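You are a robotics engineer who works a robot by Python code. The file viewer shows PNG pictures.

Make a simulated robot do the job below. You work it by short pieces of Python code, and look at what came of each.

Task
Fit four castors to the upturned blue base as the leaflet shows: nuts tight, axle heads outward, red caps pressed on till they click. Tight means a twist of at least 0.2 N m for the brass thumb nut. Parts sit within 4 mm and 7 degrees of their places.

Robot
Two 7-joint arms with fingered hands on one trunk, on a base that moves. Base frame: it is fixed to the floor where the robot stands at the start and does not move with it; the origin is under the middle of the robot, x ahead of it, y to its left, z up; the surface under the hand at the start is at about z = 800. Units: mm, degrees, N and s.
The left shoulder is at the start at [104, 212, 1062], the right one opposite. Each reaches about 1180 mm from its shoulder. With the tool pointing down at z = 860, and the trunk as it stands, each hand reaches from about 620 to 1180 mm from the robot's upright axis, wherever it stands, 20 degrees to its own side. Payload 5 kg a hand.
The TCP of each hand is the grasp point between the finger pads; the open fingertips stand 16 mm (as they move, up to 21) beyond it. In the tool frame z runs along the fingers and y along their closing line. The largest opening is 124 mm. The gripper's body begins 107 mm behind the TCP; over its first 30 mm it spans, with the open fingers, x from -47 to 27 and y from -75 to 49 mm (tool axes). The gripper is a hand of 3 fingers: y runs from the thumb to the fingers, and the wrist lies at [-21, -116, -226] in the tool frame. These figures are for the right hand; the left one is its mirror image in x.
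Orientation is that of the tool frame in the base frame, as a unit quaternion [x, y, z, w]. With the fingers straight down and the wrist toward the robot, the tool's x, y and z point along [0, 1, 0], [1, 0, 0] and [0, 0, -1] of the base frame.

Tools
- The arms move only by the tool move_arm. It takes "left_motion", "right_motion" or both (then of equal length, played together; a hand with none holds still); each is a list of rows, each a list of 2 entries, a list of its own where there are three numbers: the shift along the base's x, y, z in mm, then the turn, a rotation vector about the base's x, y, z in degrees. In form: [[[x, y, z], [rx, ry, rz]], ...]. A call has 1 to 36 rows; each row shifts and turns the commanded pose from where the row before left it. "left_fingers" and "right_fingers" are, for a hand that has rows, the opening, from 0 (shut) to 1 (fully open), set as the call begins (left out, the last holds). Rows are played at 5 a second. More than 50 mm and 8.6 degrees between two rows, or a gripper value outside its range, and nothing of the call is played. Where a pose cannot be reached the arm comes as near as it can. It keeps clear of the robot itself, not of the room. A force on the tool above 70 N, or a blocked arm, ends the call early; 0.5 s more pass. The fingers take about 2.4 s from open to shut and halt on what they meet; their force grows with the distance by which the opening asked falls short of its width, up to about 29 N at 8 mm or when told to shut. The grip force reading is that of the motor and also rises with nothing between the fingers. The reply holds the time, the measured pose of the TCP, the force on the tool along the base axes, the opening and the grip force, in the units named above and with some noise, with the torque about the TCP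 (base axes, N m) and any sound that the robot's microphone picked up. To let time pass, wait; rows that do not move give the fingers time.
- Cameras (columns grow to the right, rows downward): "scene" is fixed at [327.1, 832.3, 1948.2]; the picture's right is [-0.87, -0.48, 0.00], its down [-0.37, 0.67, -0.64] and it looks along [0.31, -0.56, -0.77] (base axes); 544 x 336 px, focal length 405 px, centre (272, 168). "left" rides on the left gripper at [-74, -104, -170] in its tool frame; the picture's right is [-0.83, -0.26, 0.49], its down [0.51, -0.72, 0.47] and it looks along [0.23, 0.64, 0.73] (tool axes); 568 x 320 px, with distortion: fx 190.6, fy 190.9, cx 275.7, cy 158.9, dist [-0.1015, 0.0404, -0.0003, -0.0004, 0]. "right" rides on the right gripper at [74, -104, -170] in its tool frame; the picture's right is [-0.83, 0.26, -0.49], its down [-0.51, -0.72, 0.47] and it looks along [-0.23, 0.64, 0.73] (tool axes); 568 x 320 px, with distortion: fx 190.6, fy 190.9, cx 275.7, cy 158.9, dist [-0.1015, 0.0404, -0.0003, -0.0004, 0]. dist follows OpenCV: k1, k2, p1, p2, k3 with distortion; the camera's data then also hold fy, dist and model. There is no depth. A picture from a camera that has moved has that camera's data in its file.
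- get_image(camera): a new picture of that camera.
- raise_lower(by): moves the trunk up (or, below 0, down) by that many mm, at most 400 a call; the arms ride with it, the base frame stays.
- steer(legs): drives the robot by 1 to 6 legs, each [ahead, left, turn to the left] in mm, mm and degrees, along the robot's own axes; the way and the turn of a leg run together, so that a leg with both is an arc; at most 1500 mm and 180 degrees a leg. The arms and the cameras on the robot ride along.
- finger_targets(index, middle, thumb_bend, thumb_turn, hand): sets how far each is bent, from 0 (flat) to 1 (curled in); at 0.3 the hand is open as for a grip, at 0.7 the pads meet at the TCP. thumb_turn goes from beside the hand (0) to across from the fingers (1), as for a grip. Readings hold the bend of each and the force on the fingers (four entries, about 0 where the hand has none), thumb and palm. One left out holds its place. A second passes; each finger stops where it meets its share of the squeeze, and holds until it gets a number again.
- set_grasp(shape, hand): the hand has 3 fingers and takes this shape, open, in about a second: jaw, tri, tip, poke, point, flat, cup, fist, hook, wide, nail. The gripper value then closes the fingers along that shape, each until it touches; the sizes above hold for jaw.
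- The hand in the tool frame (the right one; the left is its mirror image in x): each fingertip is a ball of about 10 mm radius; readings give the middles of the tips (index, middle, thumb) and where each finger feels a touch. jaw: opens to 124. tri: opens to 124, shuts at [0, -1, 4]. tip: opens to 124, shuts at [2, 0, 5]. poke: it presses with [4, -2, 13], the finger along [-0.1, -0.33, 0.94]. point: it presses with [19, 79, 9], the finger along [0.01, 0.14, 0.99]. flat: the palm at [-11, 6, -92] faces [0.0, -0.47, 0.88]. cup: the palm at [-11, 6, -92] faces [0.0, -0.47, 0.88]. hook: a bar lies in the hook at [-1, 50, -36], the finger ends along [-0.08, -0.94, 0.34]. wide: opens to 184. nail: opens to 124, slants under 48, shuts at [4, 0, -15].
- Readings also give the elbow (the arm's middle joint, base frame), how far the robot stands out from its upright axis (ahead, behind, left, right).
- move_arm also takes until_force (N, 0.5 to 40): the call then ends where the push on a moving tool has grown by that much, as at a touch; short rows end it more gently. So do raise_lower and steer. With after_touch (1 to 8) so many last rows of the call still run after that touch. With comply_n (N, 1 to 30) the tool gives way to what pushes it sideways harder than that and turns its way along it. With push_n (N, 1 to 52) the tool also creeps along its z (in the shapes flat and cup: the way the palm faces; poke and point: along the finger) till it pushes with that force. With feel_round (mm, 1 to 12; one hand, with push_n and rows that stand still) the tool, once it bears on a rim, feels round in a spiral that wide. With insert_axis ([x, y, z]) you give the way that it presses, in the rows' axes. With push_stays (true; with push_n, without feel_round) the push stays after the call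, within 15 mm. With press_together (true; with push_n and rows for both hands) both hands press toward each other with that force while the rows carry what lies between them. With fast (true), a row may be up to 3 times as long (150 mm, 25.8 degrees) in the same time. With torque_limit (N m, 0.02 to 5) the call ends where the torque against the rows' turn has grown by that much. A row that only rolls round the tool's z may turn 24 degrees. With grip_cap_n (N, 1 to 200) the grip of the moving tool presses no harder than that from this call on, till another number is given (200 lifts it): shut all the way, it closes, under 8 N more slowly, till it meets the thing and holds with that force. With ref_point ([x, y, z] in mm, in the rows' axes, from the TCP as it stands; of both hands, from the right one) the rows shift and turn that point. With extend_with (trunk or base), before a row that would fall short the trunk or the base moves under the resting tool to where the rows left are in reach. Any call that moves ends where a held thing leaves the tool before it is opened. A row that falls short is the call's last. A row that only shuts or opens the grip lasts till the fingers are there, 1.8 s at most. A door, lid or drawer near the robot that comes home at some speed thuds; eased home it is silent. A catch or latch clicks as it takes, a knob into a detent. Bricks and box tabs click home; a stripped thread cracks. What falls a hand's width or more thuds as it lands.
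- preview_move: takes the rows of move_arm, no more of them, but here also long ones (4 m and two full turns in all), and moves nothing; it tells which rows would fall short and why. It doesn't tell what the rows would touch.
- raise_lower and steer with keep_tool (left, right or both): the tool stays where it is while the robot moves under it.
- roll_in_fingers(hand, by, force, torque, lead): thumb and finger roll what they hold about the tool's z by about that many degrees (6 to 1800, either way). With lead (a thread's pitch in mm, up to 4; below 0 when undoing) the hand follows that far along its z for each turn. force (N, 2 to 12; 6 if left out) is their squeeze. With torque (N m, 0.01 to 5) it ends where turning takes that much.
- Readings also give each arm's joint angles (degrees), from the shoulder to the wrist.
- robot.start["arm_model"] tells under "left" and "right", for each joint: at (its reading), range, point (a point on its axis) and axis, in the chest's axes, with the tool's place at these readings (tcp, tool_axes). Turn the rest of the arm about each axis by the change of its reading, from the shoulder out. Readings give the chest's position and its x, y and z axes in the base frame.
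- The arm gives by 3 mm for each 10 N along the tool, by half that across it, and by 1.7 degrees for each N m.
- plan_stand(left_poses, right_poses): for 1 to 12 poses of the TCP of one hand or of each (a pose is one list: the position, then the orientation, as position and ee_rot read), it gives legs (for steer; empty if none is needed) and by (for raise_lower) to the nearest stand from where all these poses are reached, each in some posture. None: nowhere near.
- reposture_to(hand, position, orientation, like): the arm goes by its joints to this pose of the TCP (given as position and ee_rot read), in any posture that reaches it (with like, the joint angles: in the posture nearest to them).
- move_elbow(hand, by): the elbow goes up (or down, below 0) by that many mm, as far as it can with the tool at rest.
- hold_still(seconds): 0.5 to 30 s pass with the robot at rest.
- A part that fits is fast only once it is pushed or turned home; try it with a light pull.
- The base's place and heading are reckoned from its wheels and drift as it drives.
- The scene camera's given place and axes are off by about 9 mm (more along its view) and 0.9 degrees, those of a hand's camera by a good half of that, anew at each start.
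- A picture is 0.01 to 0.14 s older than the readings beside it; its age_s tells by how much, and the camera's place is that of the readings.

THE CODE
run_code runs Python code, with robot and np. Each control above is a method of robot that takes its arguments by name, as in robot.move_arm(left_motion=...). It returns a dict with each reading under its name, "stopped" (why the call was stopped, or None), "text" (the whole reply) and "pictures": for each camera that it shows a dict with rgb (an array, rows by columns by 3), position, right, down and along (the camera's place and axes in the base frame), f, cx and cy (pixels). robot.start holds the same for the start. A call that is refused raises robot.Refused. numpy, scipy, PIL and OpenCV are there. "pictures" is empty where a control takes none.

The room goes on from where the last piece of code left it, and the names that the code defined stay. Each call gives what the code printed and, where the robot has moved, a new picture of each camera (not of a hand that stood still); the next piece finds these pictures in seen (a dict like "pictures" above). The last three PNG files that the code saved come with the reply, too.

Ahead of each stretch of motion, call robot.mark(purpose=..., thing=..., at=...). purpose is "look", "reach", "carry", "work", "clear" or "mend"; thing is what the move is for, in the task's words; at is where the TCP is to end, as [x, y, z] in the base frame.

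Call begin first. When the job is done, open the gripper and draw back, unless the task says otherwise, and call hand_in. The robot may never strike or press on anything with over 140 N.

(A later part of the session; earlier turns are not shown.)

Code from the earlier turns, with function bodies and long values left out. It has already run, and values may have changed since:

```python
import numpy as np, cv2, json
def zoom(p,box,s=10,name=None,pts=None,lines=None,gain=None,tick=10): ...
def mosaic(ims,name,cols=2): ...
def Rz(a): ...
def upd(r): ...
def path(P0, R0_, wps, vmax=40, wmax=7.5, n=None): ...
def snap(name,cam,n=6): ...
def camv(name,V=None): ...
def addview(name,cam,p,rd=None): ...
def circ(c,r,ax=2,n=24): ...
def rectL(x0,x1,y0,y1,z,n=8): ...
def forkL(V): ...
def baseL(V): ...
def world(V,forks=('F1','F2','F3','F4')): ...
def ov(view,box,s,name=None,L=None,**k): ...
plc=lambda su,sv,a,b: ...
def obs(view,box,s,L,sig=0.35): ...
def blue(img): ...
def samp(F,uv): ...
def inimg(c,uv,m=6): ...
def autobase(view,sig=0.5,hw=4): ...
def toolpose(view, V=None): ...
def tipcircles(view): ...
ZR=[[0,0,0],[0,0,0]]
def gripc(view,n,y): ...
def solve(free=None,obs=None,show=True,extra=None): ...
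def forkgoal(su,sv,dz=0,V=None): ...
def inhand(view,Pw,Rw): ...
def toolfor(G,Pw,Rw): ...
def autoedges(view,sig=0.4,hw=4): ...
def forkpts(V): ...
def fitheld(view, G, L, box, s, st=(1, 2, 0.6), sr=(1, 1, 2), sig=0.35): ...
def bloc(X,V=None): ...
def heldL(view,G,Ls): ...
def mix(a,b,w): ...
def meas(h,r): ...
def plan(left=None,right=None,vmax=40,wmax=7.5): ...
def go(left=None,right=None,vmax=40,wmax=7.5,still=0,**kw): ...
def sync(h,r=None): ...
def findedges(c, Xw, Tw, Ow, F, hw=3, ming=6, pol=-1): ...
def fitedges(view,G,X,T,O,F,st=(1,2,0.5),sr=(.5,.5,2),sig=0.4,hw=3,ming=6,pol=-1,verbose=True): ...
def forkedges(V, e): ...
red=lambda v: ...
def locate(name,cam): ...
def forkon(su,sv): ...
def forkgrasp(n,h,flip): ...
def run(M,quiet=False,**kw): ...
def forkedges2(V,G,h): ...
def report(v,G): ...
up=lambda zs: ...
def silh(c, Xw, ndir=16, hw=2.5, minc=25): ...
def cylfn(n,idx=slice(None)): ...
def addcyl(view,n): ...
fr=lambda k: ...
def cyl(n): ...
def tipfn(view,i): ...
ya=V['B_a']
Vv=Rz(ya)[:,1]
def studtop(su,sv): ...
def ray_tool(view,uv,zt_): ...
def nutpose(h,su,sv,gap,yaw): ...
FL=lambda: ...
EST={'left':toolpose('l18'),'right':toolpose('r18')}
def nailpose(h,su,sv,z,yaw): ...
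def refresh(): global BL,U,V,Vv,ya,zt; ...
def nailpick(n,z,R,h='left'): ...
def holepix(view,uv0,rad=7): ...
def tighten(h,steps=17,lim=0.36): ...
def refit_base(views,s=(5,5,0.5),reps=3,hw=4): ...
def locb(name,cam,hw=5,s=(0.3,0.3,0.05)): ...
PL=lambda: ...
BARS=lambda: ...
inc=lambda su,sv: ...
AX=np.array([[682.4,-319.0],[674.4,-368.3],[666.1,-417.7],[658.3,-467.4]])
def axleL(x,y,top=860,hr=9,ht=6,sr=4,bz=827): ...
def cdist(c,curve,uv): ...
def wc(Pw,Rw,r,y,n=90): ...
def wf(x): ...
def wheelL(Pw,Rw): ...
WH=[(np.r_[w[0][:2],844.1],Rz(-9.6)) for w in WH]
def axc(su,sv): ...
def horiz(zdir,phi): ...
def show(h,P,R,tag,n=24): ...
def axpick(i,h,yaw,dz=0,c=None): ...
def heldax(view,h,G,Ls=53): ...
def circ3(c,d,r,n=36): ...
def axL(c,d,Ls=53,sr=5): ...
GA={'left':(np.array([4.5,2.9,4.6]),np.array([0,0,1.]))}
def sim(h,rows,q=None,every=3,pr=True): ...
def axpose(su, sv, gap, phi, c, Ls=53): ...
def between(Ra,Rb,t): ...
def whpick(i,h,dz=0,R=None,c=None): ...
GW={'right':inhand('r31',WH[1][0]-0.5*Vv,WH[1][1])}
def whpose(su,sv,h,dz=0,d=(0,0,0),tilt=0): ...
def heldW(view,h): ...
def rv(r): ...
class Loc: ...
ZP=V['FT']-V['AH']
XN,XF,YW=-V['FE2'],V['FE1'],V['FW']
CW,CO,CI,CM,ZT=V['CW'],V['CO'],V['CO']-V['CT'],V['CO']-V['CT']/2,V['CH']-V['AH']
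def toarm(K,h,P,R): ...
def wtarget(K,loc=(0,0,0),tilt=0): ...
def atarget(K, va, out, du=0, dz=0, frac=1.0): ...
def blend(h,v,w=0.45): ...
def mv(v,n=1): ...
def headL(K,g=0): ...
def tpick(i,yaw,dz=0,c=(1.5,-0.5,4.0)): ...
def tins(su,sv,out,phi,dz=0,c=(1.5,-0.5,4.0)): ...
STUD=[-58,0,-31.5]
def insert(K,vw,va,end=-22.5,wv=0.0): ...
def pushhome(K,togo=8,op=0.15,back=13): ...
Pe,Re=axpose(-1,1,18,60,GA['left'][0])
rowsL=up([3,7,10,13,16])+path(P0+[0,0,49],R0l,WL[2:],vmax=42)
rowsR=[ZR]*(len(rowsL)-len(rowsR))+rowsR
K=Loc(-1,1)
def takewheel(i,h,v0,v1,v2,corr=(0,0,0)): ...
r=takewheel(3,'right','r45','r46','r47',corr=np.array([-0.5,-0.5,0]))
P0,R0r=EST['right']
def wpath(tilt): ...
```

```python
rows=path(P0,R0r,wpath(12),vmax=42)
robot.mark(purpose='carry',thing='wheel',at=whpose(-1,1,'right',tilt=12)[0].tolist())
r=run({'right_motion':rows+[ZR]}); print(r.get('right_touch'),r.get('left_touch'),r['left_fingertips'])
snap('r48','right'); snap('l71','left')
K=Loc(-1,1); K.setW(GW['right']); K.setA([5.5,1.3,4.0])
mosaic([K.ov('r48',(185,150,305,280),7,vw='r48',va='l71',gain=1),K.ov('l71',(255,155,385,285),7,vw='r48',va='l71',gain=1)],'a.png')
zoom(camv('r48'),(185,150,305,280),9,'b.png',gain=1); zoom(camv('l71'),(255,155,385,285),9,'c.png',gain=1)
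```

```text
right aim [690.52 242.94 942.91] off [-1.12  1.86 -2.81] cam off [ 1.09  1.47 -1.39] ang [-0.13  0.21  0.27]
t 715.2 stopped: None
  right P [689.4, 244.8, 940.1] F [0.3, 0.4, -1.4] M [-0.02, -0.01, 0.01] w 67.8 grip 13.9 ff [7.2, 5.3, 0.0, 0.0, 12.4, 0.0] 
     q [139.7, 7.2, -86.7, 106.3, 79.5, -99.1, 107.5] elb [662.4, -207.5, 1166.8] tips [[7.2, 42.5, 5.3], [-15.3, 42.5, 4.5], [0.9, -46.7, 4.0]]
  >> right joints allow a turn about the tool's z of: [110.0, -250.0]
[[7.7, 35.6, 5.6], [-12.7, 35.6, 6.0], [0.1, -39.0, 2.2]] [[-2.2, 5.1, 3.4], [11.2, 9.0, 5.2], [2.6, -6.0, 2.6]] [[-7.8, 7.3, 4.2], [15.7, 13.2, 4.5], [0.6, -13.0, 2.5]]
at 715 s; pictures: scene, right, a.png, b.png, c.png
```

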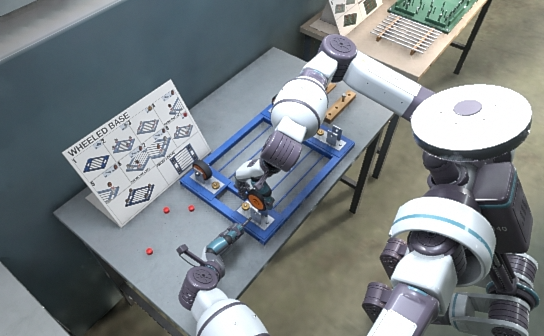

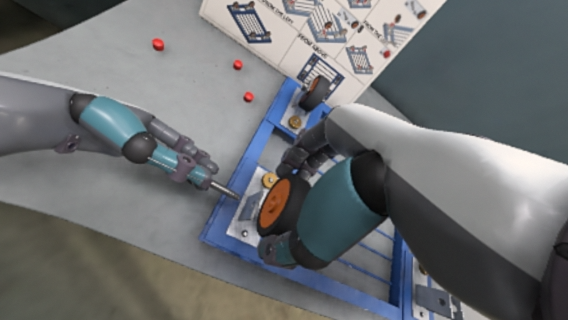

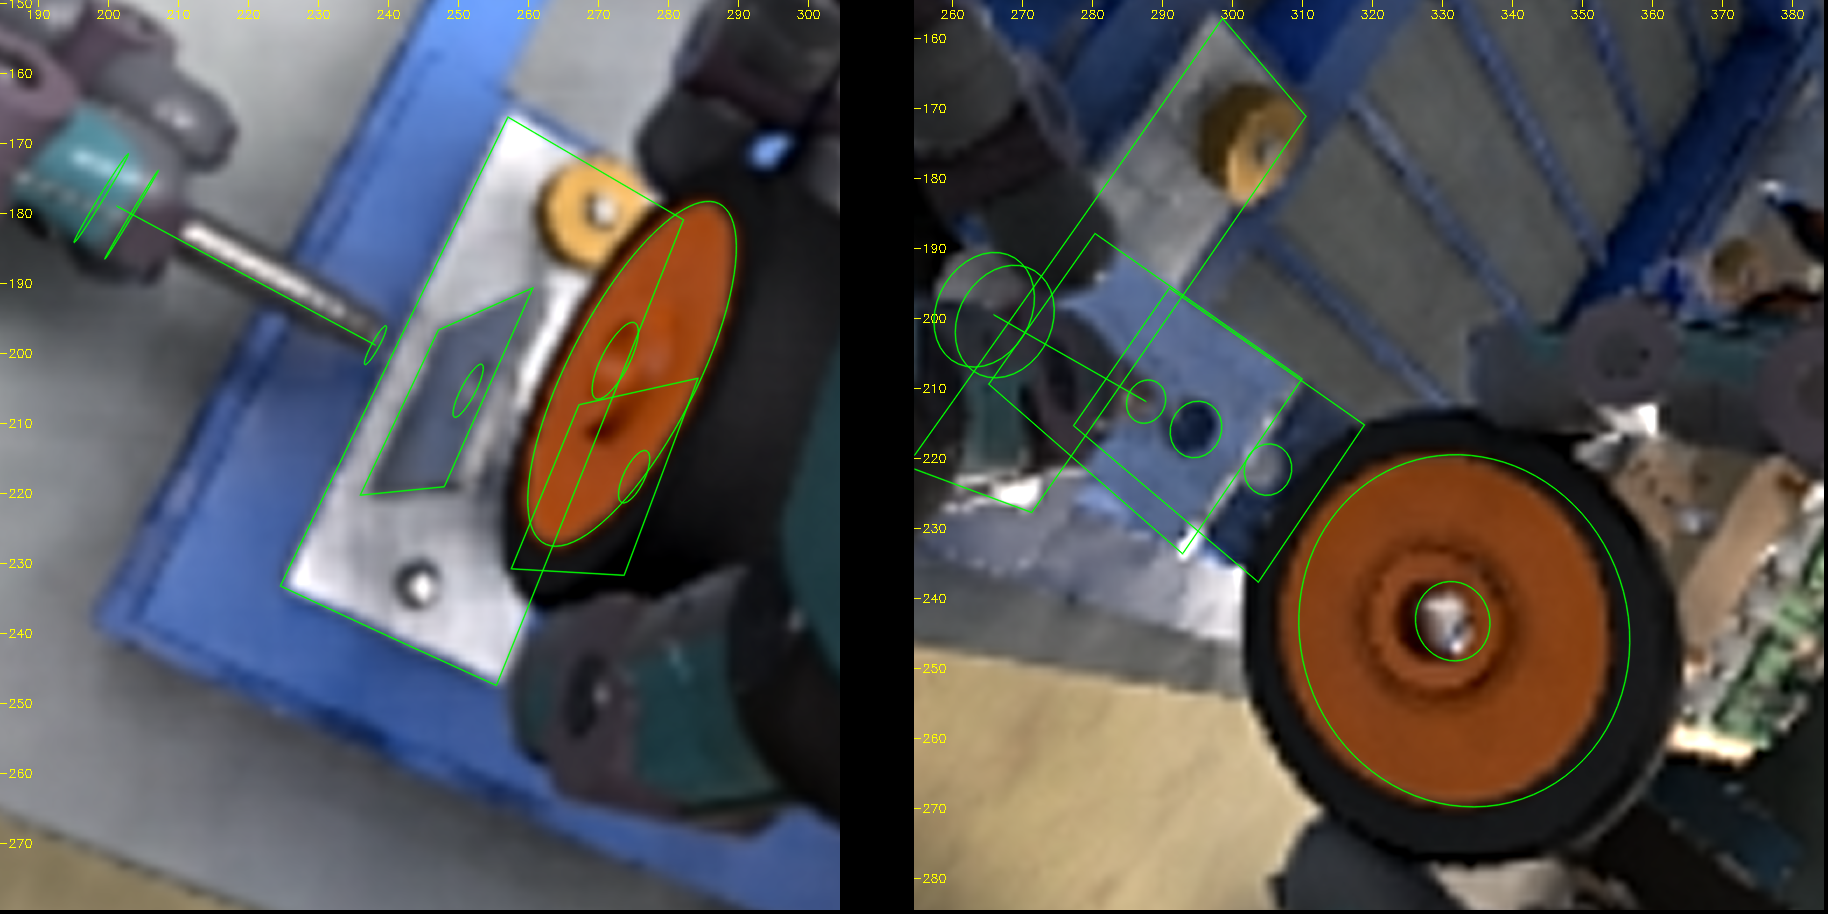

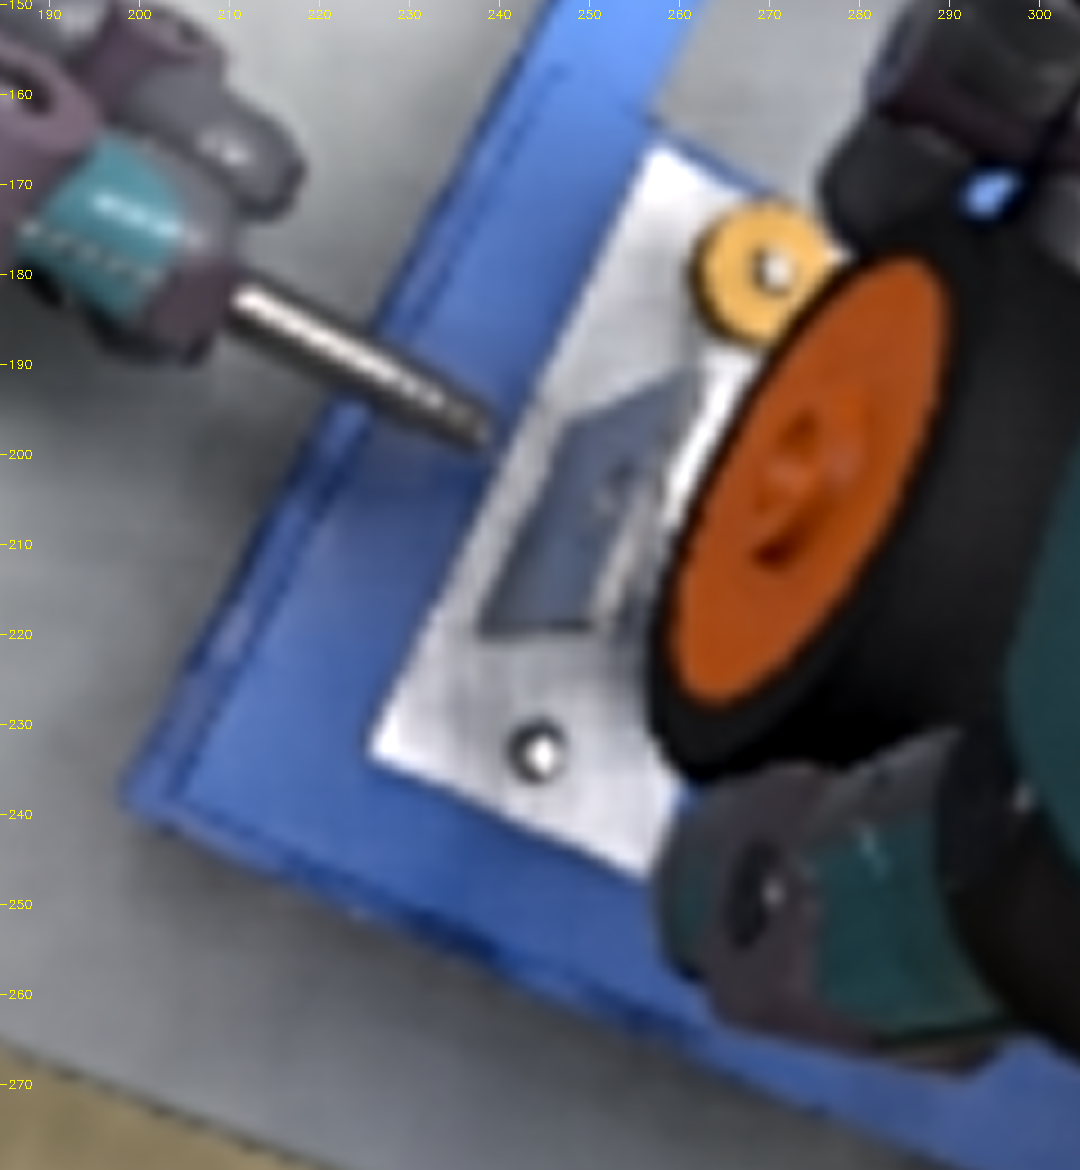

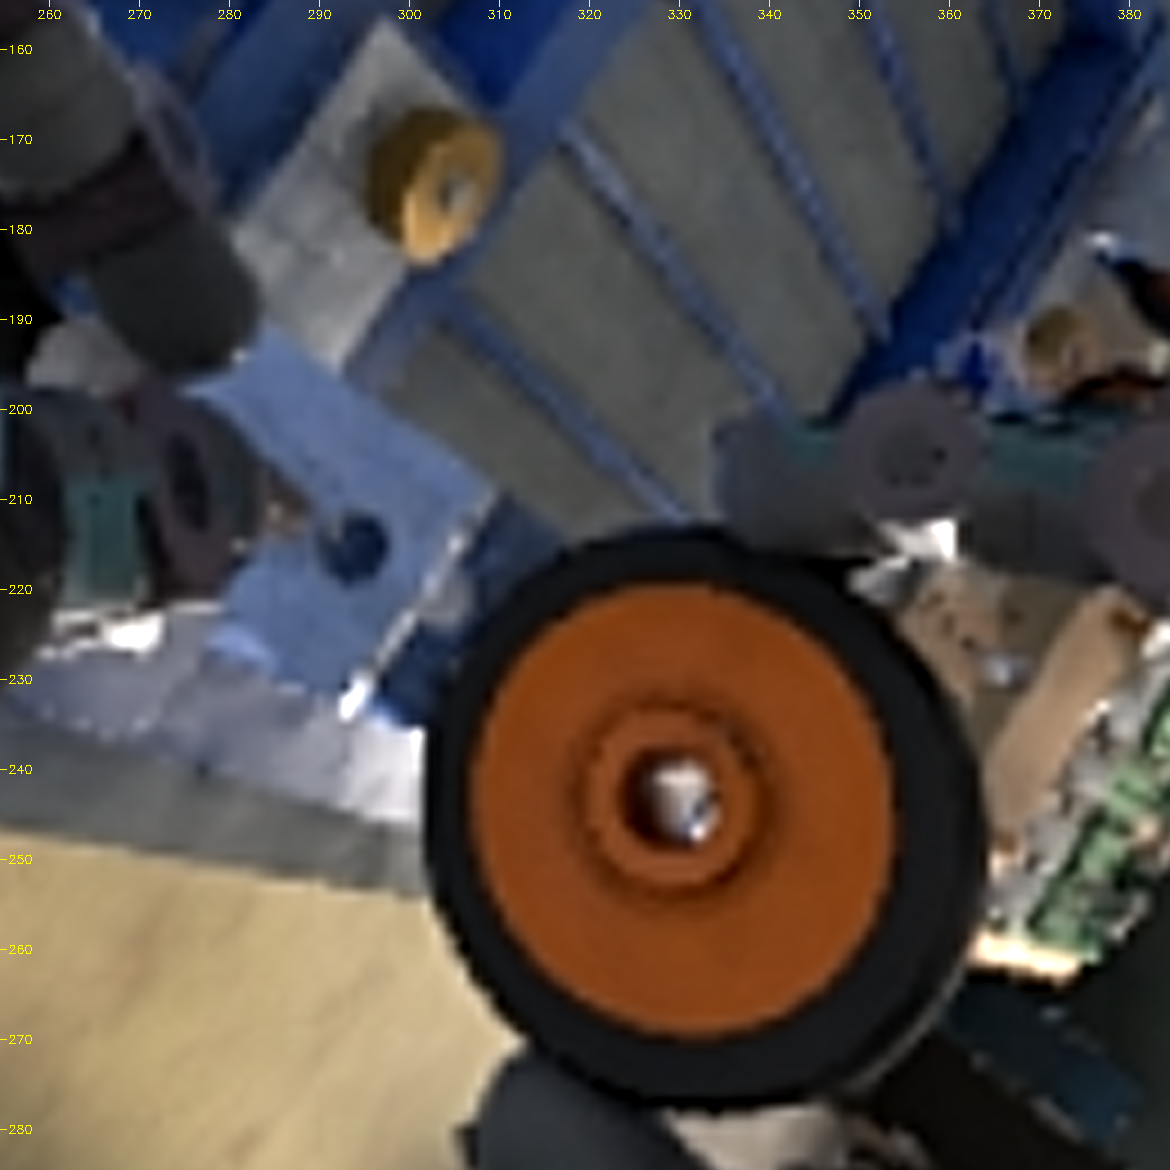

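```python
K.add('r48',(185,150),9,[('p',[XF,YW,ZP],(368,755)),('p',[XN,YW,ZP],(655,142)),('p',STUD,(775,270),0.6),('p',[CW,CO,ZP],(477,638),.5),('p',[CW,CM,ZT],(598,632),.5),('p',[-CW,CO,ZP],(572,420),.6),('p',[-CW,CO,ZT],(692,368),.6),('p',[0,CO,0],(615,492),.6),
 ('o',1,[(905,257),(948,310),(930,420),(880,525),(800,640),(720,702),(670,660),(685,545),(750,405),(830,298)]),('ax',0,[(240,303),(360,368),(475,433)],0.4),('tip',0,(490,441),0.8)],other='l71')
K.add('l71',(255,155),9,[('p',[XN,YW,ZP],(387,22),.5),('p',STUD,(460,192),.6),('p',[0,CM,0],(352,548)),('p',[CW,CM,ZT],(345,718),.5),('p',[-CW,CM,ZT],(497,492),.5),('p',[0,-CM,0],(445,600),.6),
 ('o',1,[(470,800),(500,690),(580,608),(685,580),(790,618),(865,705),(896,820),(870,935),(795,1012),(695,1038),(590,1005),(505,920)]),('h',1,[(620,797),(670,746),(722,797),(674,848)]),('ax',0,[(288,514)],0.5)],other='r48')
K.solve(); K.report('r48','l71')
```

```text
cost 16.3 n 60 {'wt': [0.85, -0.41, -0.33], 'wr': [0.02, 1.43, -0.08], 'wo': [28.51, 11.53, 6.52, 13.5], 'ac': [5.6, 1.33, 3.84], 'ad': [1.0, 0.43], 'al': [52.94], 'rightt': [-0.56, 0.81, -1.36], 'rightr': [-0.05, -0.04, -0.32], 'leftt': [0.51, -0.51, 0.91], 'leftr': [-0.09, -0.0, -0.07]}
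 big l71 p [0, np.float64(17.111929391965717), 0] [0.7 0.5]
wheel u,v,z, du/dv,dz/dv [-0.28  3.24 57.55  0.29  1.2 ] sd [0.35 0.63 0.5  0.48 0.46]
tip   u,v,z, du/dv,dz/dv [-0.31 38.28 -1.17  0.82  0.83] sd [0.47 0.93 1.76 0.74 1.82]
at 715 s; pictures: none, as the robot has not moved
```

```python
blend('right','r48'); blend('left','l71')
W=[wtarget(K,(0,0,46),12),wtarget(K,(0,0,20),12),wtarget(K,(0,0,0),12)]; A=[atarget(K,'l71',25,frac=0.7)]
r=go(right=W,left=A,vmax=6,still=1,until_force=4)
snap('r49','right'); snap('l72','left'); K.view('r49'); K.view('l72'); K.solve(False); K.report('r49','l72')
zoom(camv('r49'),(210,140,310,250),10,'b.png',gain=1); zoom(camv('l72'),(255,150,345,250),11,'c.png',gain=1)
```

```text
left aim [706.39 320.02 882.43] off [ 0.31 -0.62  1.47] cam off [-0.16  0.01  0.66] ang [ 0.02  0.06 -0.11]
right aim [691.26 241.33 883.79] off [0.84 0.77 1.21] cam off [ 0.84 -0.24  1.5 ] ang [-0.1  -0.05  0.25]
t 718.1 stopped: None
  left P [706.7, 319.4, 883.9] F [-0.9, 0.3, -1.1] M [-0.01, -0.02, 0.01] w 5.8 grip 17.9 ff [8.2, 15.8, 0.0, 0.1, 15.4, 0.0] 
     q [99.2, 85.4, -71.3, 111.6, 141.9, -54.4, 67.6] elb [260.5, 713.9, 1038.9] tips [[-7.8, 7.3, 4.2], [15.7, 13.2, 4.5], [0.6, -13.0, 2.5]]
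  right P [692.1, 242.1, 885.0] F [-0.2, 0.3, -1.5] M [0.01, 0.01, 0.02] w 67.8 grip 14.1 ff [7.4, 5.0, 0.0, 0.0, 12.1, 0.1] 
     q [137.1, 7.0, -90.5, 107.3, 76.1, -97.3, 108.4] elb [667.1, -205.0, 1138.0] tips [[7.2, 42.5, 5.3], [-15.3, 42.5, 4.5], [0.9, -46.8, 3.5]]
  >> left joints allow a turn about the tool's z of: [30.0, -110.0]
  >> right joints allow a turn about the tool's z of: [110.0, -250.0]
wheel u,v,z, du/dv,dz/dv [ 0.89 -0.1   1.51 -0.25 -0.09] sd [0.9  1.02 0.95 0.48 0.47]
tip   u,v,z, du/dv,dz/dv [-0.27 24.99  0.65  0.35  0.26] sd [0.95 1.22 1.93 0.74 1.82]
at 718 s; pictures: scene, right, left, b.png, c.png
```

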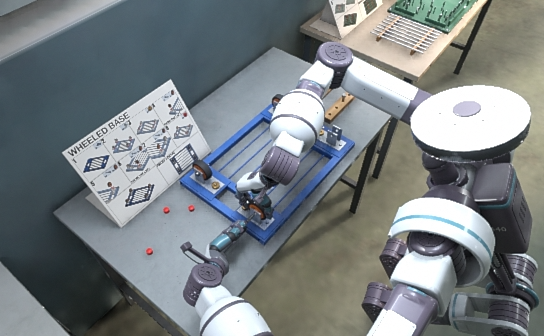

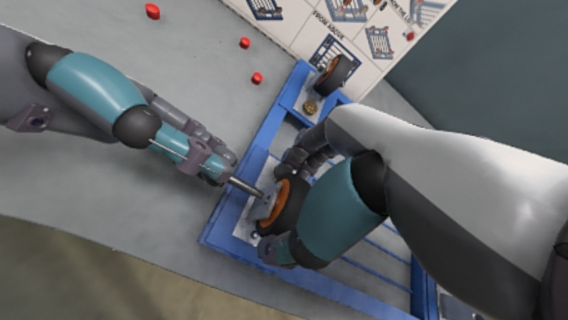

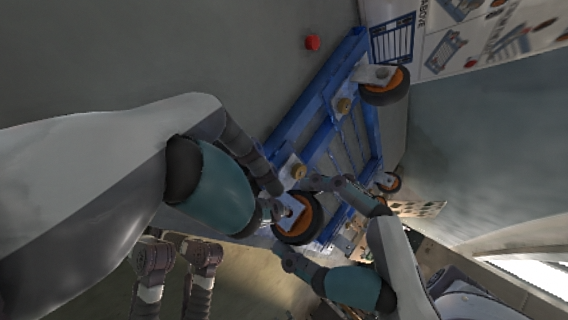

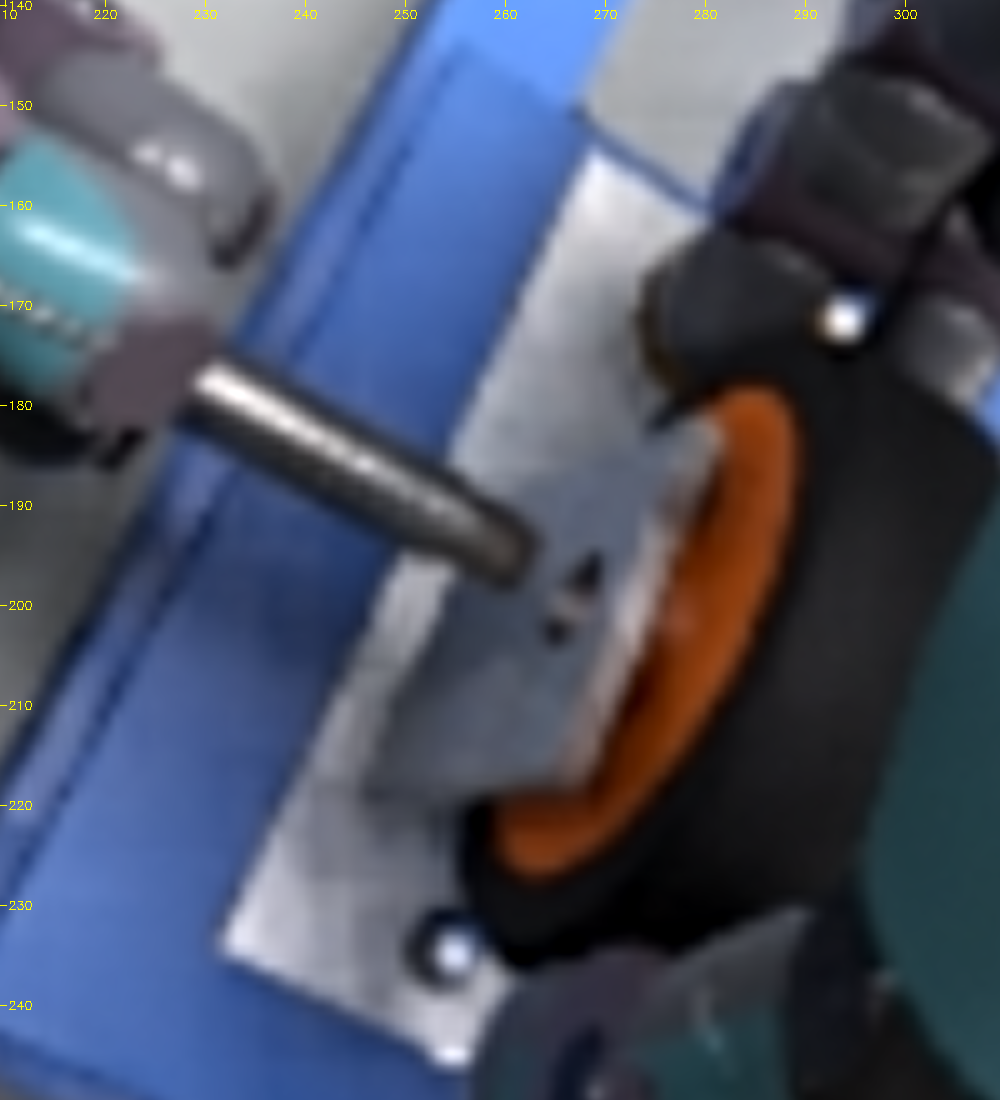

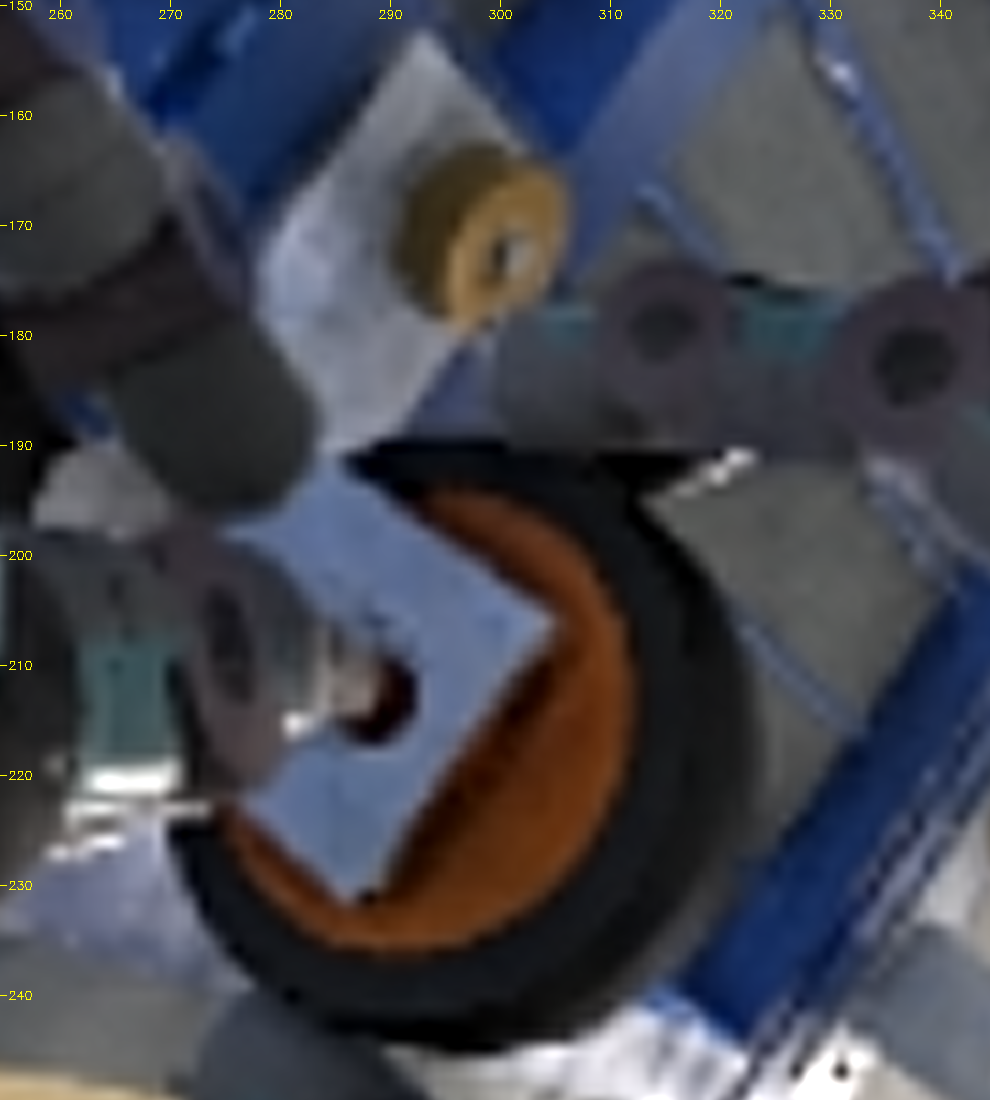

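```python
K.add('r49',(210,140),10,[('p',[XF,YW,ZP],(218,948)),('p',[XN,YW,ZP],(595,147)),('p',[CW,CO,ZP],(360,797),.6),('p',[CW,CM,ZT],(565,785),.5),('p',[-CW,CM,ZT],(705,425),.7),('p',[0,CO,0],(570,598),.4),
 ('o',1,[(758,388),(797,440),(785,550),(735,680),(665,790),(590,860),(535,879),(495,840)]),('ax',0,[(205,393),(360,475),(505,553)],0.35),('tip',0,(522,562),0.7)],other='l72')
K.add('l72',(255,150),11,[('p',[XN,YW,ZP],(422,28),.5),('p',STUD,(517,255),.6),('p',[0,CM,0],(375,703),.4),('p',[-CW,CI,ZT],(558,622),.5),('p',[CW,CO,ZT],(350,905),.5),
 ('o',1,[(465,488),(560,530),(620,620),(635,715),(605,820),(540,900),(460,943),(380,951),(300,925),(240,865)]),('tip',0,(354,692),0.6)],other='r49')
K.solve(); K.report('r49','l72')
```

```text
cost 25.0 n 107 {'wt': [0.83, -0.48, -0.2], 'wr': [-0.03, 1.5, -0.25], 'wo': [28.48, 11.53, 6.52, 13.5], 'ac': [5.88, 1.24, 3.46], 'ad': [0.16, -0.19], 'al': [52.56], 'rightt': [-0.3, 0.72, -1.62], 'rightr': [0.04, 0.06, -0.43], 'leftt': [0.75, -0.87, 0.57], 'leftr': [-0.16, -0.02, -0.1]}
 big l71 p [0, np.float64(17.111929391965717), 0] [0.7 0.6]
wheel u,v,z, du/dv,dz/dv [ 1.16 -0.12  0.98 -0.28  0.09] sd [0.24 0.47 0.45 0.38 0.4 ]
tip   u,v,z, du/dv,dz/dv [ 0.29 25.47  1.16 -0.04 -0.76] sd [0.35 0.71 0.89 0.58 1.12]
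at 718 s; pictures: none, as the robot has not moved
```

```python
def insert(K,vw,va,end=-22.5,wv=0.0,tilt=0):
    hA,hW=K.hA,K.hW; blend(hW,vw,0.6); blend(hA,va,0.5)
    A=[atarget(K,va,16,frac=0.5),atarget(K,va,end,frac=0.5)]
    robot.mark(purpose='work',thing='axle',at=A[-1][0].tolist())
    rowsA=path(*EST[hA],A,vmax=4.5); rowsW=path(*EST[hW],[wtarget(K,(0,wv,0),tilt)],n=2); rowsW+=[ZR]*(len(rowsA)-2)
    print(len(rowsA),np.sum([x[0] for x in rowsW],0))
    return run({hA+'_motion':rowsA,hW+'_motion':rowsW},until_force=5)
r=insert(K,'r49','l72',end=-21.5,tilt=12)
snap('r50','right',3); snap('l73','left',3); K.view('r50'); K.view('l73'); K.solve(False); K.report('r50','l73')
mosaic([K.ov('r50',(225,160,305,240),10,L=[],gain=1),K.ov('l73',(240,160,320,240),10,L=[],gain=1)],'a.png')
```

```text
13 [-0.74  0.27 -0.69]
left aim [697.84 273.82 882.26] off [-0.44 -1.52  0.84] cam off [0.34 0.49 1.75] ang [ 0.1  -0.09  0.08]
right aim [691.12 241.43 884.16] off [-0.92  1.17 -0.06] cam off [-1.76 -0.14 -0.76] ang [ 0.2   0.01 -0.21]
t 721.0 stopped: None
  left P [697.4, 272.3, 883.1] F [0.9, 1.4, 4.3] M [-0.02, -0.02, -0.01] w 5.7 grip 17.7 ff [8.4, 13.9, 0.0, 0.0, 17.5, 0.0] 
     q [103.6, 84.1, -76.0, 116.6, 138.2, -49.4, 72.7] elb [271.7, 712.0, 1035.4] tips [[-7.8, 7.3, 4.2], [15.7, 13.2, 4.5], [-0.3, -13.9, 2.5]]
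  right P [690.2, 242.6, 884.1] F [0.3, -1.3, -1.4] M [-0.01, 0.0, 0.0] w 67.8 grip 13.9 ff [7.3, 5.4, 0.0, 0.0, 12.3, 0.0] 
     q [137.0, 6.9, -90.5, 107.5, 76.2, -97.5, 109.1] elb [667.0, -203.4, 1139.6] tips [[7.2, 42.5, 5.3], [-15.3, 42.5, 4.5], [0.0, -46.7, 4.1]]
  >> left joints allow a turn about the tool's z of: [30.0, -110.0]
  >> right joints allow a turn about the tool's z of: [110.0, -260.0]
wheel u,v,z, du/dv,dz/dv [-1.72 -0.43 -0.77  0.21  0.19] sd [0.76 0.87 0.82 0.38 0.4 ]
tip   u,v,z, du/dv,dz/dv [  0.33 -20.94   1.61  -0.1   -0.27] sd [0.8  0.97 1.13 0.58 1.12]
at 722 s; pictures: scene, left, a.png
```

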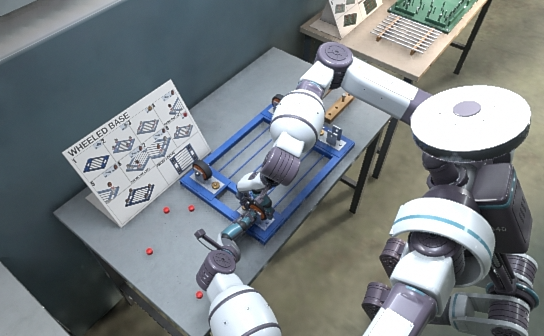

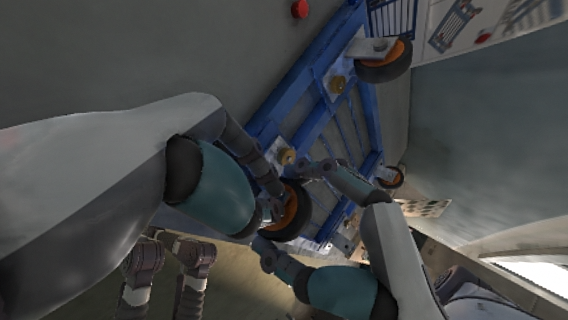

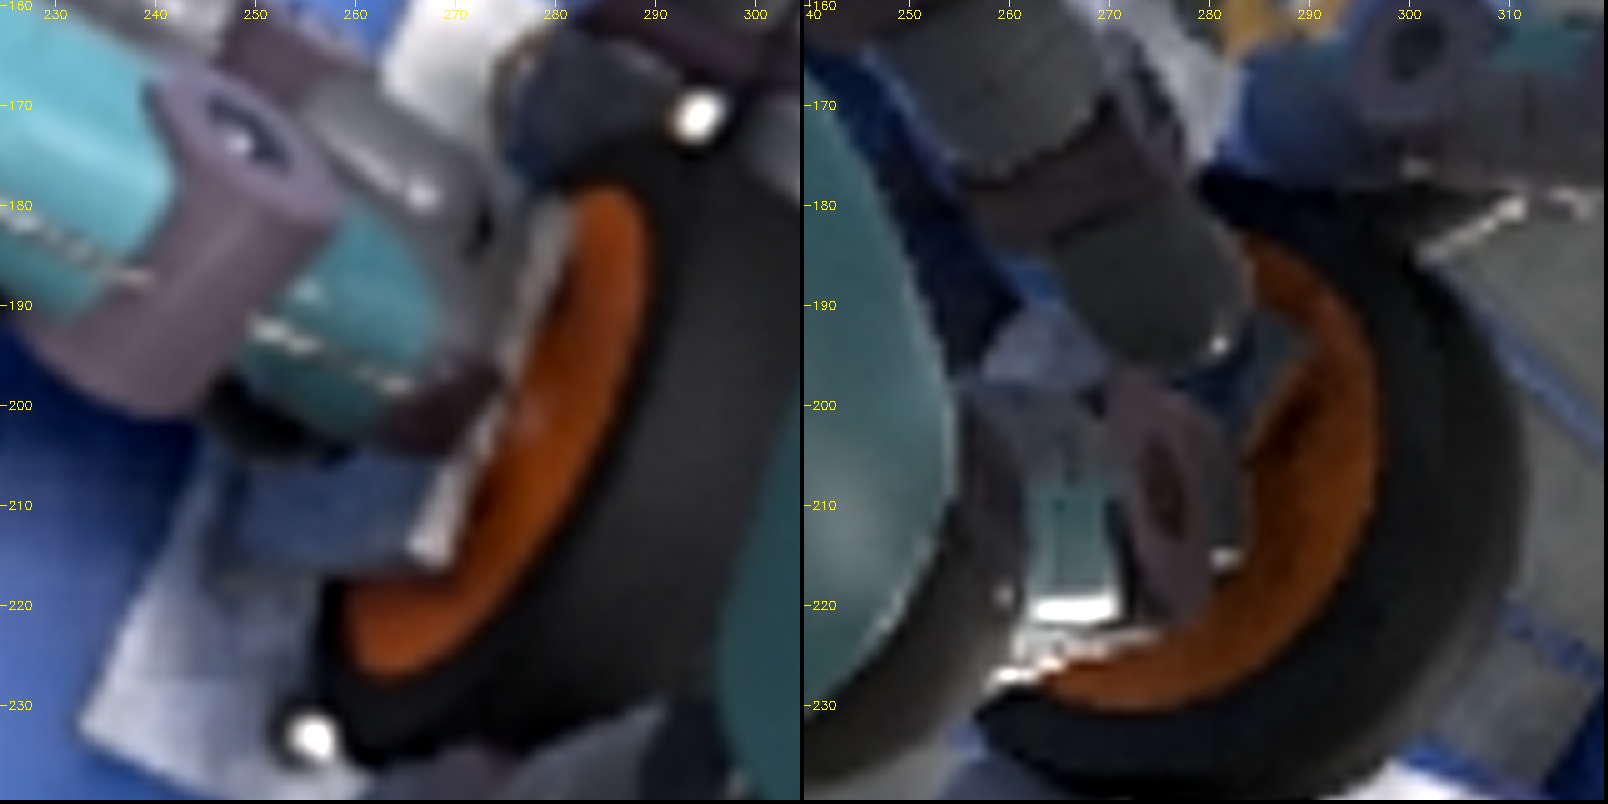

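```python
r=pushhome(K,9,0.15,14)
snap('r51','right',4); K.view('r51'); K.solve(False)
mosaic([K.ov('r51',(245,175,290,220),18,L=K.lines()+headL(K),gain=1),K.ov('r51',(245,175,290,220),18,L=[],gain=1)],'a.png')
```

```text
left aim [697.7  272.41 882.29] off [ 0.7   6.79 -1.69] cam off [ 0.03  6.25 -1.52] ang [ 0.22 -0.1  -0.05]
t 727.6 stopped: stopped in row 9 (left hand): the force on the tool changed by as much as was asked; the commanded pose now lies on the row's line, as far along as the tool got
  left P [698.4, 279.2, 880.6] F [-1.2, 1.9, 0.2] M [0.03, -0.01, -0.05] w 0.0 grip 8.9 ff [0.1, 3.8, 0.0, 0.1, 0.1, 0.0] 
     q [102.9, 84.3, -75.4, 116.1, 138.4, -49.9, 72.1] elb [270.4, 714.0, 1032.0] tips [[-9.1, 4.6, 5.8], [15.1, 7.0, 3.7], [0.0, -7.2, 3.0]]
  >> left joints allow a turn about the tool's z of: [30.0, -110.0]
  >> stopped in row 9 (left hand): the force on the tool changed by as much as was asked; the commanded pose now lies on the row's line, as far along as the tool got
pushed 8.515195479678633 [None, [9.9, 2.4, 14.7], None]
at 728 s; pictures: scene, left, a.png
```

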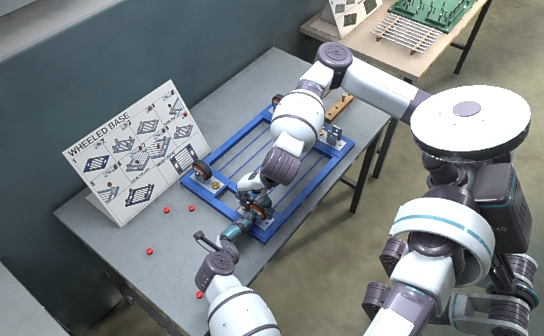

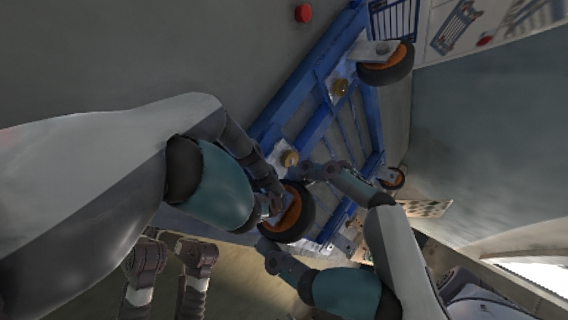

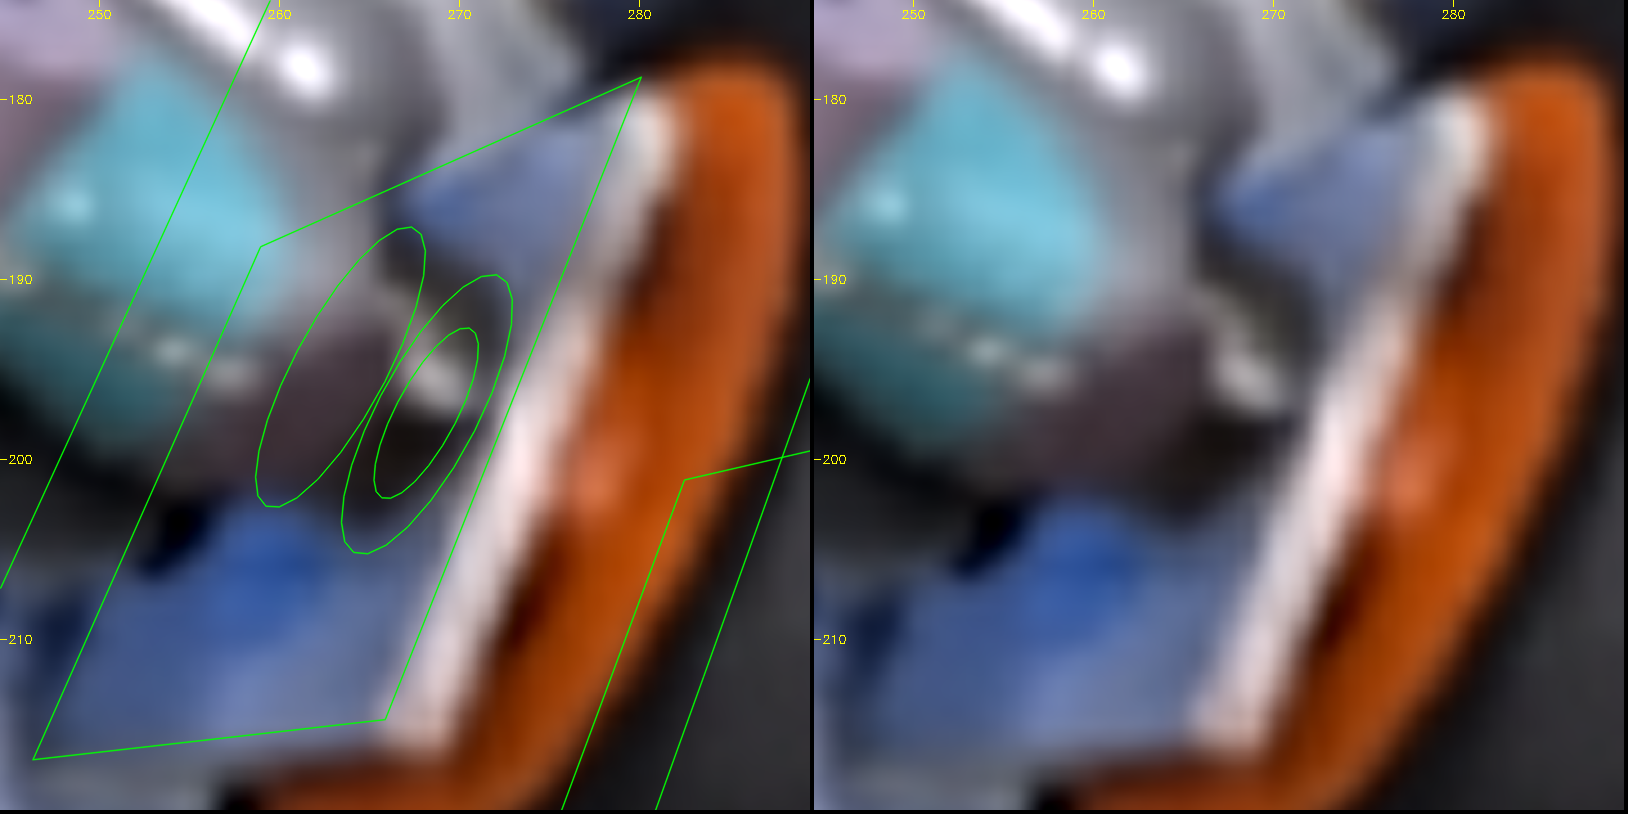

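```python
P0,R0r=EST['right']; Pg,Rg=axpick(2,'right',ya+60,c=(-4.2,2.0,4.4))
robot.mark(purpose='clear',thing='wheel',at=(P0-70*Vv+[0,0,55]).tolist())
rows=[ZR]*2+path(P0,R0r,[(P0-12*Vv+[0,0,18],R0r),(P0-70*Vv+[0,0,55],between(R0r,Rg,0.08))],n=5)
r=run({'right_motion':rows},right_fingers=0.73,grip_cap_n=200,quiet=True)
P0,R0r=EST['right']
rowsR=path(P0,R0r,[(np.array([700,-120,965.]),between(R0r,Rg,0.55)),(Pg+[8,50,75],between(R0r,Rg,0.93)),(Pg+[0,0,30],Rg)],vmax=42)+up([-9,-9,-7,-5])+[ZR]
sim('right',rowsR); pv=robot.preview_move(right_motion=rowsR)['text']; print(pv); assert 'every row' in pv
robot.mark(purpose='reach',thing='axle',at=Pg.tolist())
r=run({'right_motion':rowsR},right_fingers=0.22)
snap('r52','right')
ov('r52',(240,155,330,245),8,'a.png',L=sum([axleL(*a,sr=4.5) for a in AX[2:3]],[])+tipcircles('r52'),gain=1)
P,R=toolpose('r52'); print(R.T@(np.r_[AX[2],857]-P))
```

```text
0 [682. 153. 943.] q [140.  19. -86. 118.  78. -97. 101.] e 0.6 elb [ 648. -302. 1166.] wr [ 609.  138. 1186.] tip [671. 153. 886.]
3 [695.  41. 958.] q [139.  36. -84. 126.  77. -91.  82.] e 0.0 elb [ 594. -433. 1150.] wr [ 618.    7. 1198.] tip [686.  40. 901.]
6 [700. -77. 965.] q [137.  54. -81. 130.  80. -82.  57.] e 0.0 elb [ 498. -550. 1120.] wr [ 623. -132. 1200.] tip [694. -78. 907.]
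9 [ 695. -196.  962.] q [134.  72. -78. 130.  88. -73.  30.] e 0.0 elb [ 378. -625. 1091.] wr [ 622. -270. 1195.] tip [ 692. -197.  905.]
12 [ 678. -316.  948.] q [131.  86. -78. 125. 100. -67.  -1.] e 0.0 elb [ 261. -657. 1074.] wr [ 611. -406. 1176.] tip [ 676. -317.  890.]
15 [ 663. -406.  904.] q [127.  94. -81. 119. 110. -64. -26.] e 0.0 elb [ 194. -662. 1068.] wr [ 604. -506. 1130.] tip [ 663. -406.  846.]
18 [ 662. -417.  873.] q [125.  96. -84. 119. 110. -61. -30.] e 0.1 elb [ 185. -662. 1067.] wr [ 603. -519. 1099.] tip [ 662. -417.  815.]
21 [ 662. -417.  861.] q [125.  96. -84. 119. 110. -60. -31.] e 0.0 elb [ 184. -662. 1067.] wr [ 603. -519. 1087.] tip [ 662. -417.  803.]
every row is in reach
right fingertips at the last pose, as now bent (base frame): [[689.0, -369.0, 856.0], [707.0, -384.0, 856.0], [624.0, -459.0, 858.0]]
right aim [ 661.6  -416.52  861.4 ] off [-1.5   0.02  0.5 ] cam off [-1.98 -0.09  1.92] ang [ 0.11  0.11 -0.3 ]
t 736.1 stopped: None
  right P [660.1, -416.5, 861.9] F [0.8, -1.0, 0.3] M [0.03, 0.01, 0.04] w 29.0 grip 0.0 ff [0.0, 0.0, 0.1, 0.0, 0.0, 0.1] 
     q [122.4, 95.8, -81.3, 119.2, 110.1, -60.1, -30.3] elb [181.5, -661.4, 1065.0] tips [[8.5, 23.3, 4.6], [-15.5, 24.9, 5.2], [0.1, -24.6, 3.2]]
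  >> right joints allow a turn about the tool's z of: [170.0, -160.0]
[-5.88  3.15  6.39]
at 737 s; pictures: scene, right, a.png
```

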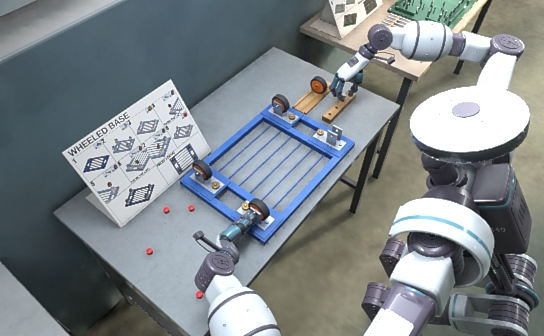

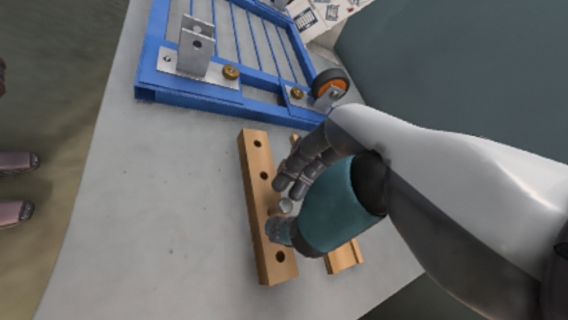

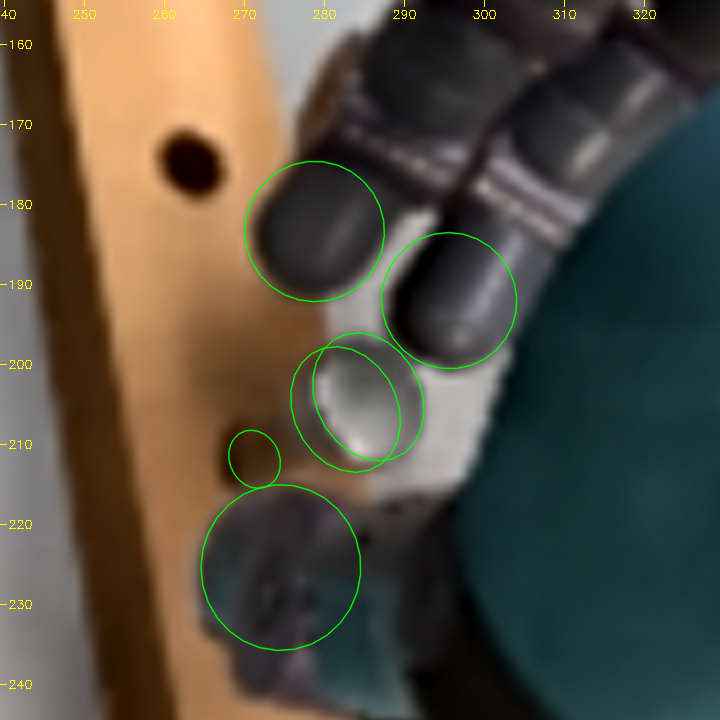

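```python
d=EST['right'][1]@np.array([-1.7,0.7,1.4])
r=run({'right_motion':mv(d)+[ZR]*4},right_fingers=0,grip_cap_n=14); print(r.get('right_touch'))
GA['right']=(np.array([-4.5,1.5,4.2]),np.array([0,0,1.]))
Pe,Re=axpose(-1,-1,18,62,GA['right'][0]); P0,R0r=EST['right']
rowsR=up([3,7,10,13,14])+path(P0+[0,0,47],R0r,[(P0+[-8,8,70],between(R0r,Re,0.15)),((P0+Pe)/2*[1,1,0]+[-5,0,925],between(R0r,Re,0.65)),(Pe,Re)],vmax=30)
o=sim('right',rowsR,every=2); print([np.round(K.loc(P+R@[0,0,57])+[0,429.4,879]).tolist() for P,R,q,p in o][::2])
print(robot.preview_move(right_motion=rowsR+mv(68*Vv,3))['text'])
```

```text
right aim [ 662.85 -417.1   860.48] off [-2.65  0.6  -0.98] cam off [-1.02  1.28  0.46] ang [ 0.13  0.14 -0.16]
t 739.5 stopped: None
  right P [660.2, -416.5, 859.5] F [0.0, 0.5, -0.3] M [0.02, 0.01, 0.01] w 10.4 grip 12.3 ff [4.6, 5.1, 0.1, 0.1, 7.4, 0.1] 
     q [122.2, 95.7, -81.4, 119.0, 110.0, -59.9, -30.5] elb [182.7, -660.4, 1062.3] tips [[8.7, 10.7, 4.1], [-15.5, 13.0, 5.0], [1.3, -16.4, 3.1]]
  >> right joints allow a turn about the tool's z of: [170.0, -160.0]
[[2.8, 6.8, 3.8], [-9.5, 7.1, 4.9], [-1.9, -8.1, 2.3]]
0 [ 663. -417.  864.] q [122.  95. -81. 119. 110. -60. -31.] e 0.0 elb [ 185. -662. 1065.] wr [ 604. -519. 1089.] tip [ 663. -417.  806.]
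2 [ 663. -417.  881.] q [123.  95. -80. 119. 111. -62. -30.] e 0.1 elb [ 186. -662. 1065.] wr [ 604. -519. 1106.] tip [ 663. -417.  823.]
4 [ 663. -417.  908.] q [125.  95. -78. 118. 112. -65. -29.] e 0.2 elb [ 190. -662. 1066.] wr [ 604. -519. 1133.] tip [ 663. -417.  850.]
6 [ 659. -414.  922.] q [125.  94. -77. 116. 114. -68. -21.] e 0.4 elb [ 196. -662. 1066.] wr [ 611. -528. 1144.] tip [ 653. -409.  864.]
8 [ 653. -407.  931.] q [125.  94. -77. 114. 118. -70.  -9.] e 0.5 elb [ 198. -662. 1066.] wr [ 617. -541. 1144.] tip [ 641. -394.  875.]
10 [ 648. -398.  930.] q [124.  94. -78. 113. 121. -69.   2.] e 0.6 elb [ 194. -662. 1066.] wr [ 618. -551. 1132.] tip [ 631. -376.  879.]
12 [ 642. -386.  929.] q [123.  95. -79. 113. 124. -68.  12.] e 0.6 elb [ 186. -662. 1066.] wr [ 614. -557. 1116.] tip [ 622. -355.  884.]
14 [ 636. -372.  928.] q [122.  97. -80. 114. 128. -65.  23.] e 0.6 elb [ 174. -661. 1067.] wr [ 605. -560. 1097.] tip [ 616. -333.  890.]
16 [ 630. -357.  926.] q [120.  99. -81. 117. 131. -62.  34.] e 0.6 elb [ 159. -660. 1068.] wr [ 590. -558. 1078.] tip [ 612. -311.  896.]
18 [ 623. -341.  924.] q [119. 101. -83. 120. 133. -57.  45.] e 0.6 elb [ 140. -659. 1071.] wr [ 570. -551. 1057.] tip [ 610. -289.  902.]
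20 [ 616. -322.  915.] q [117. 103. -84. 123. 136. -51.  56.] e 0.6 elb [ 121. -656. 1076.] wr [ 546. -537. 1032.] tip [ 608. -266.  901.]
22 [ 608. -301.  901.] q [114. 106. -87. 128. 137. -44.  67.] e 0.7 elb [ 104. -653. 1083.] wr [ 518. -516. 1004.] tip [ 608. -243.  894.]
24 [ 600. -281.  886.] q [111. 107. -89. 133. 137. -36.  76.] e 0.6 elb [  93. -650. 1090.] wr [ 492. -492.  980.] tip [ 609. -224.  885.]
25 [ 599. -276.  883.] q [110. 107. -89. 134. 137. -35.  79.] e 0.2 elb [  92. -650. 1091.] wr [ 487. -485.  975.] tip [ 609. -219.  883.]
[[91.0, -221.0, 806.0], [91.0, -221.0, 823.0], [91.0, -221.0, 850.0], [81.0, -215.0, 865.0], [66.0, -203.0, 876.0], [53.0, -187.0, 880.0], [41.0, -168.0, 885.0], [31.0, -148.0, 891.0], [23.0, -127.0, 897.0], [17.0, -106.0, 902.0], [12.0, -84.0, 901.0], [7.0, -61.0, 894.0], [4.0, -42.0, 885.0]]
every row is in reach
right fingertips at the last pose, as now bent (base frame): [[623.0, -207.0, 876.0], [604.0, -203.0, 863.0], [605.0, -206.0, 896.0]]
at 740 s; pictures: scene, right
```

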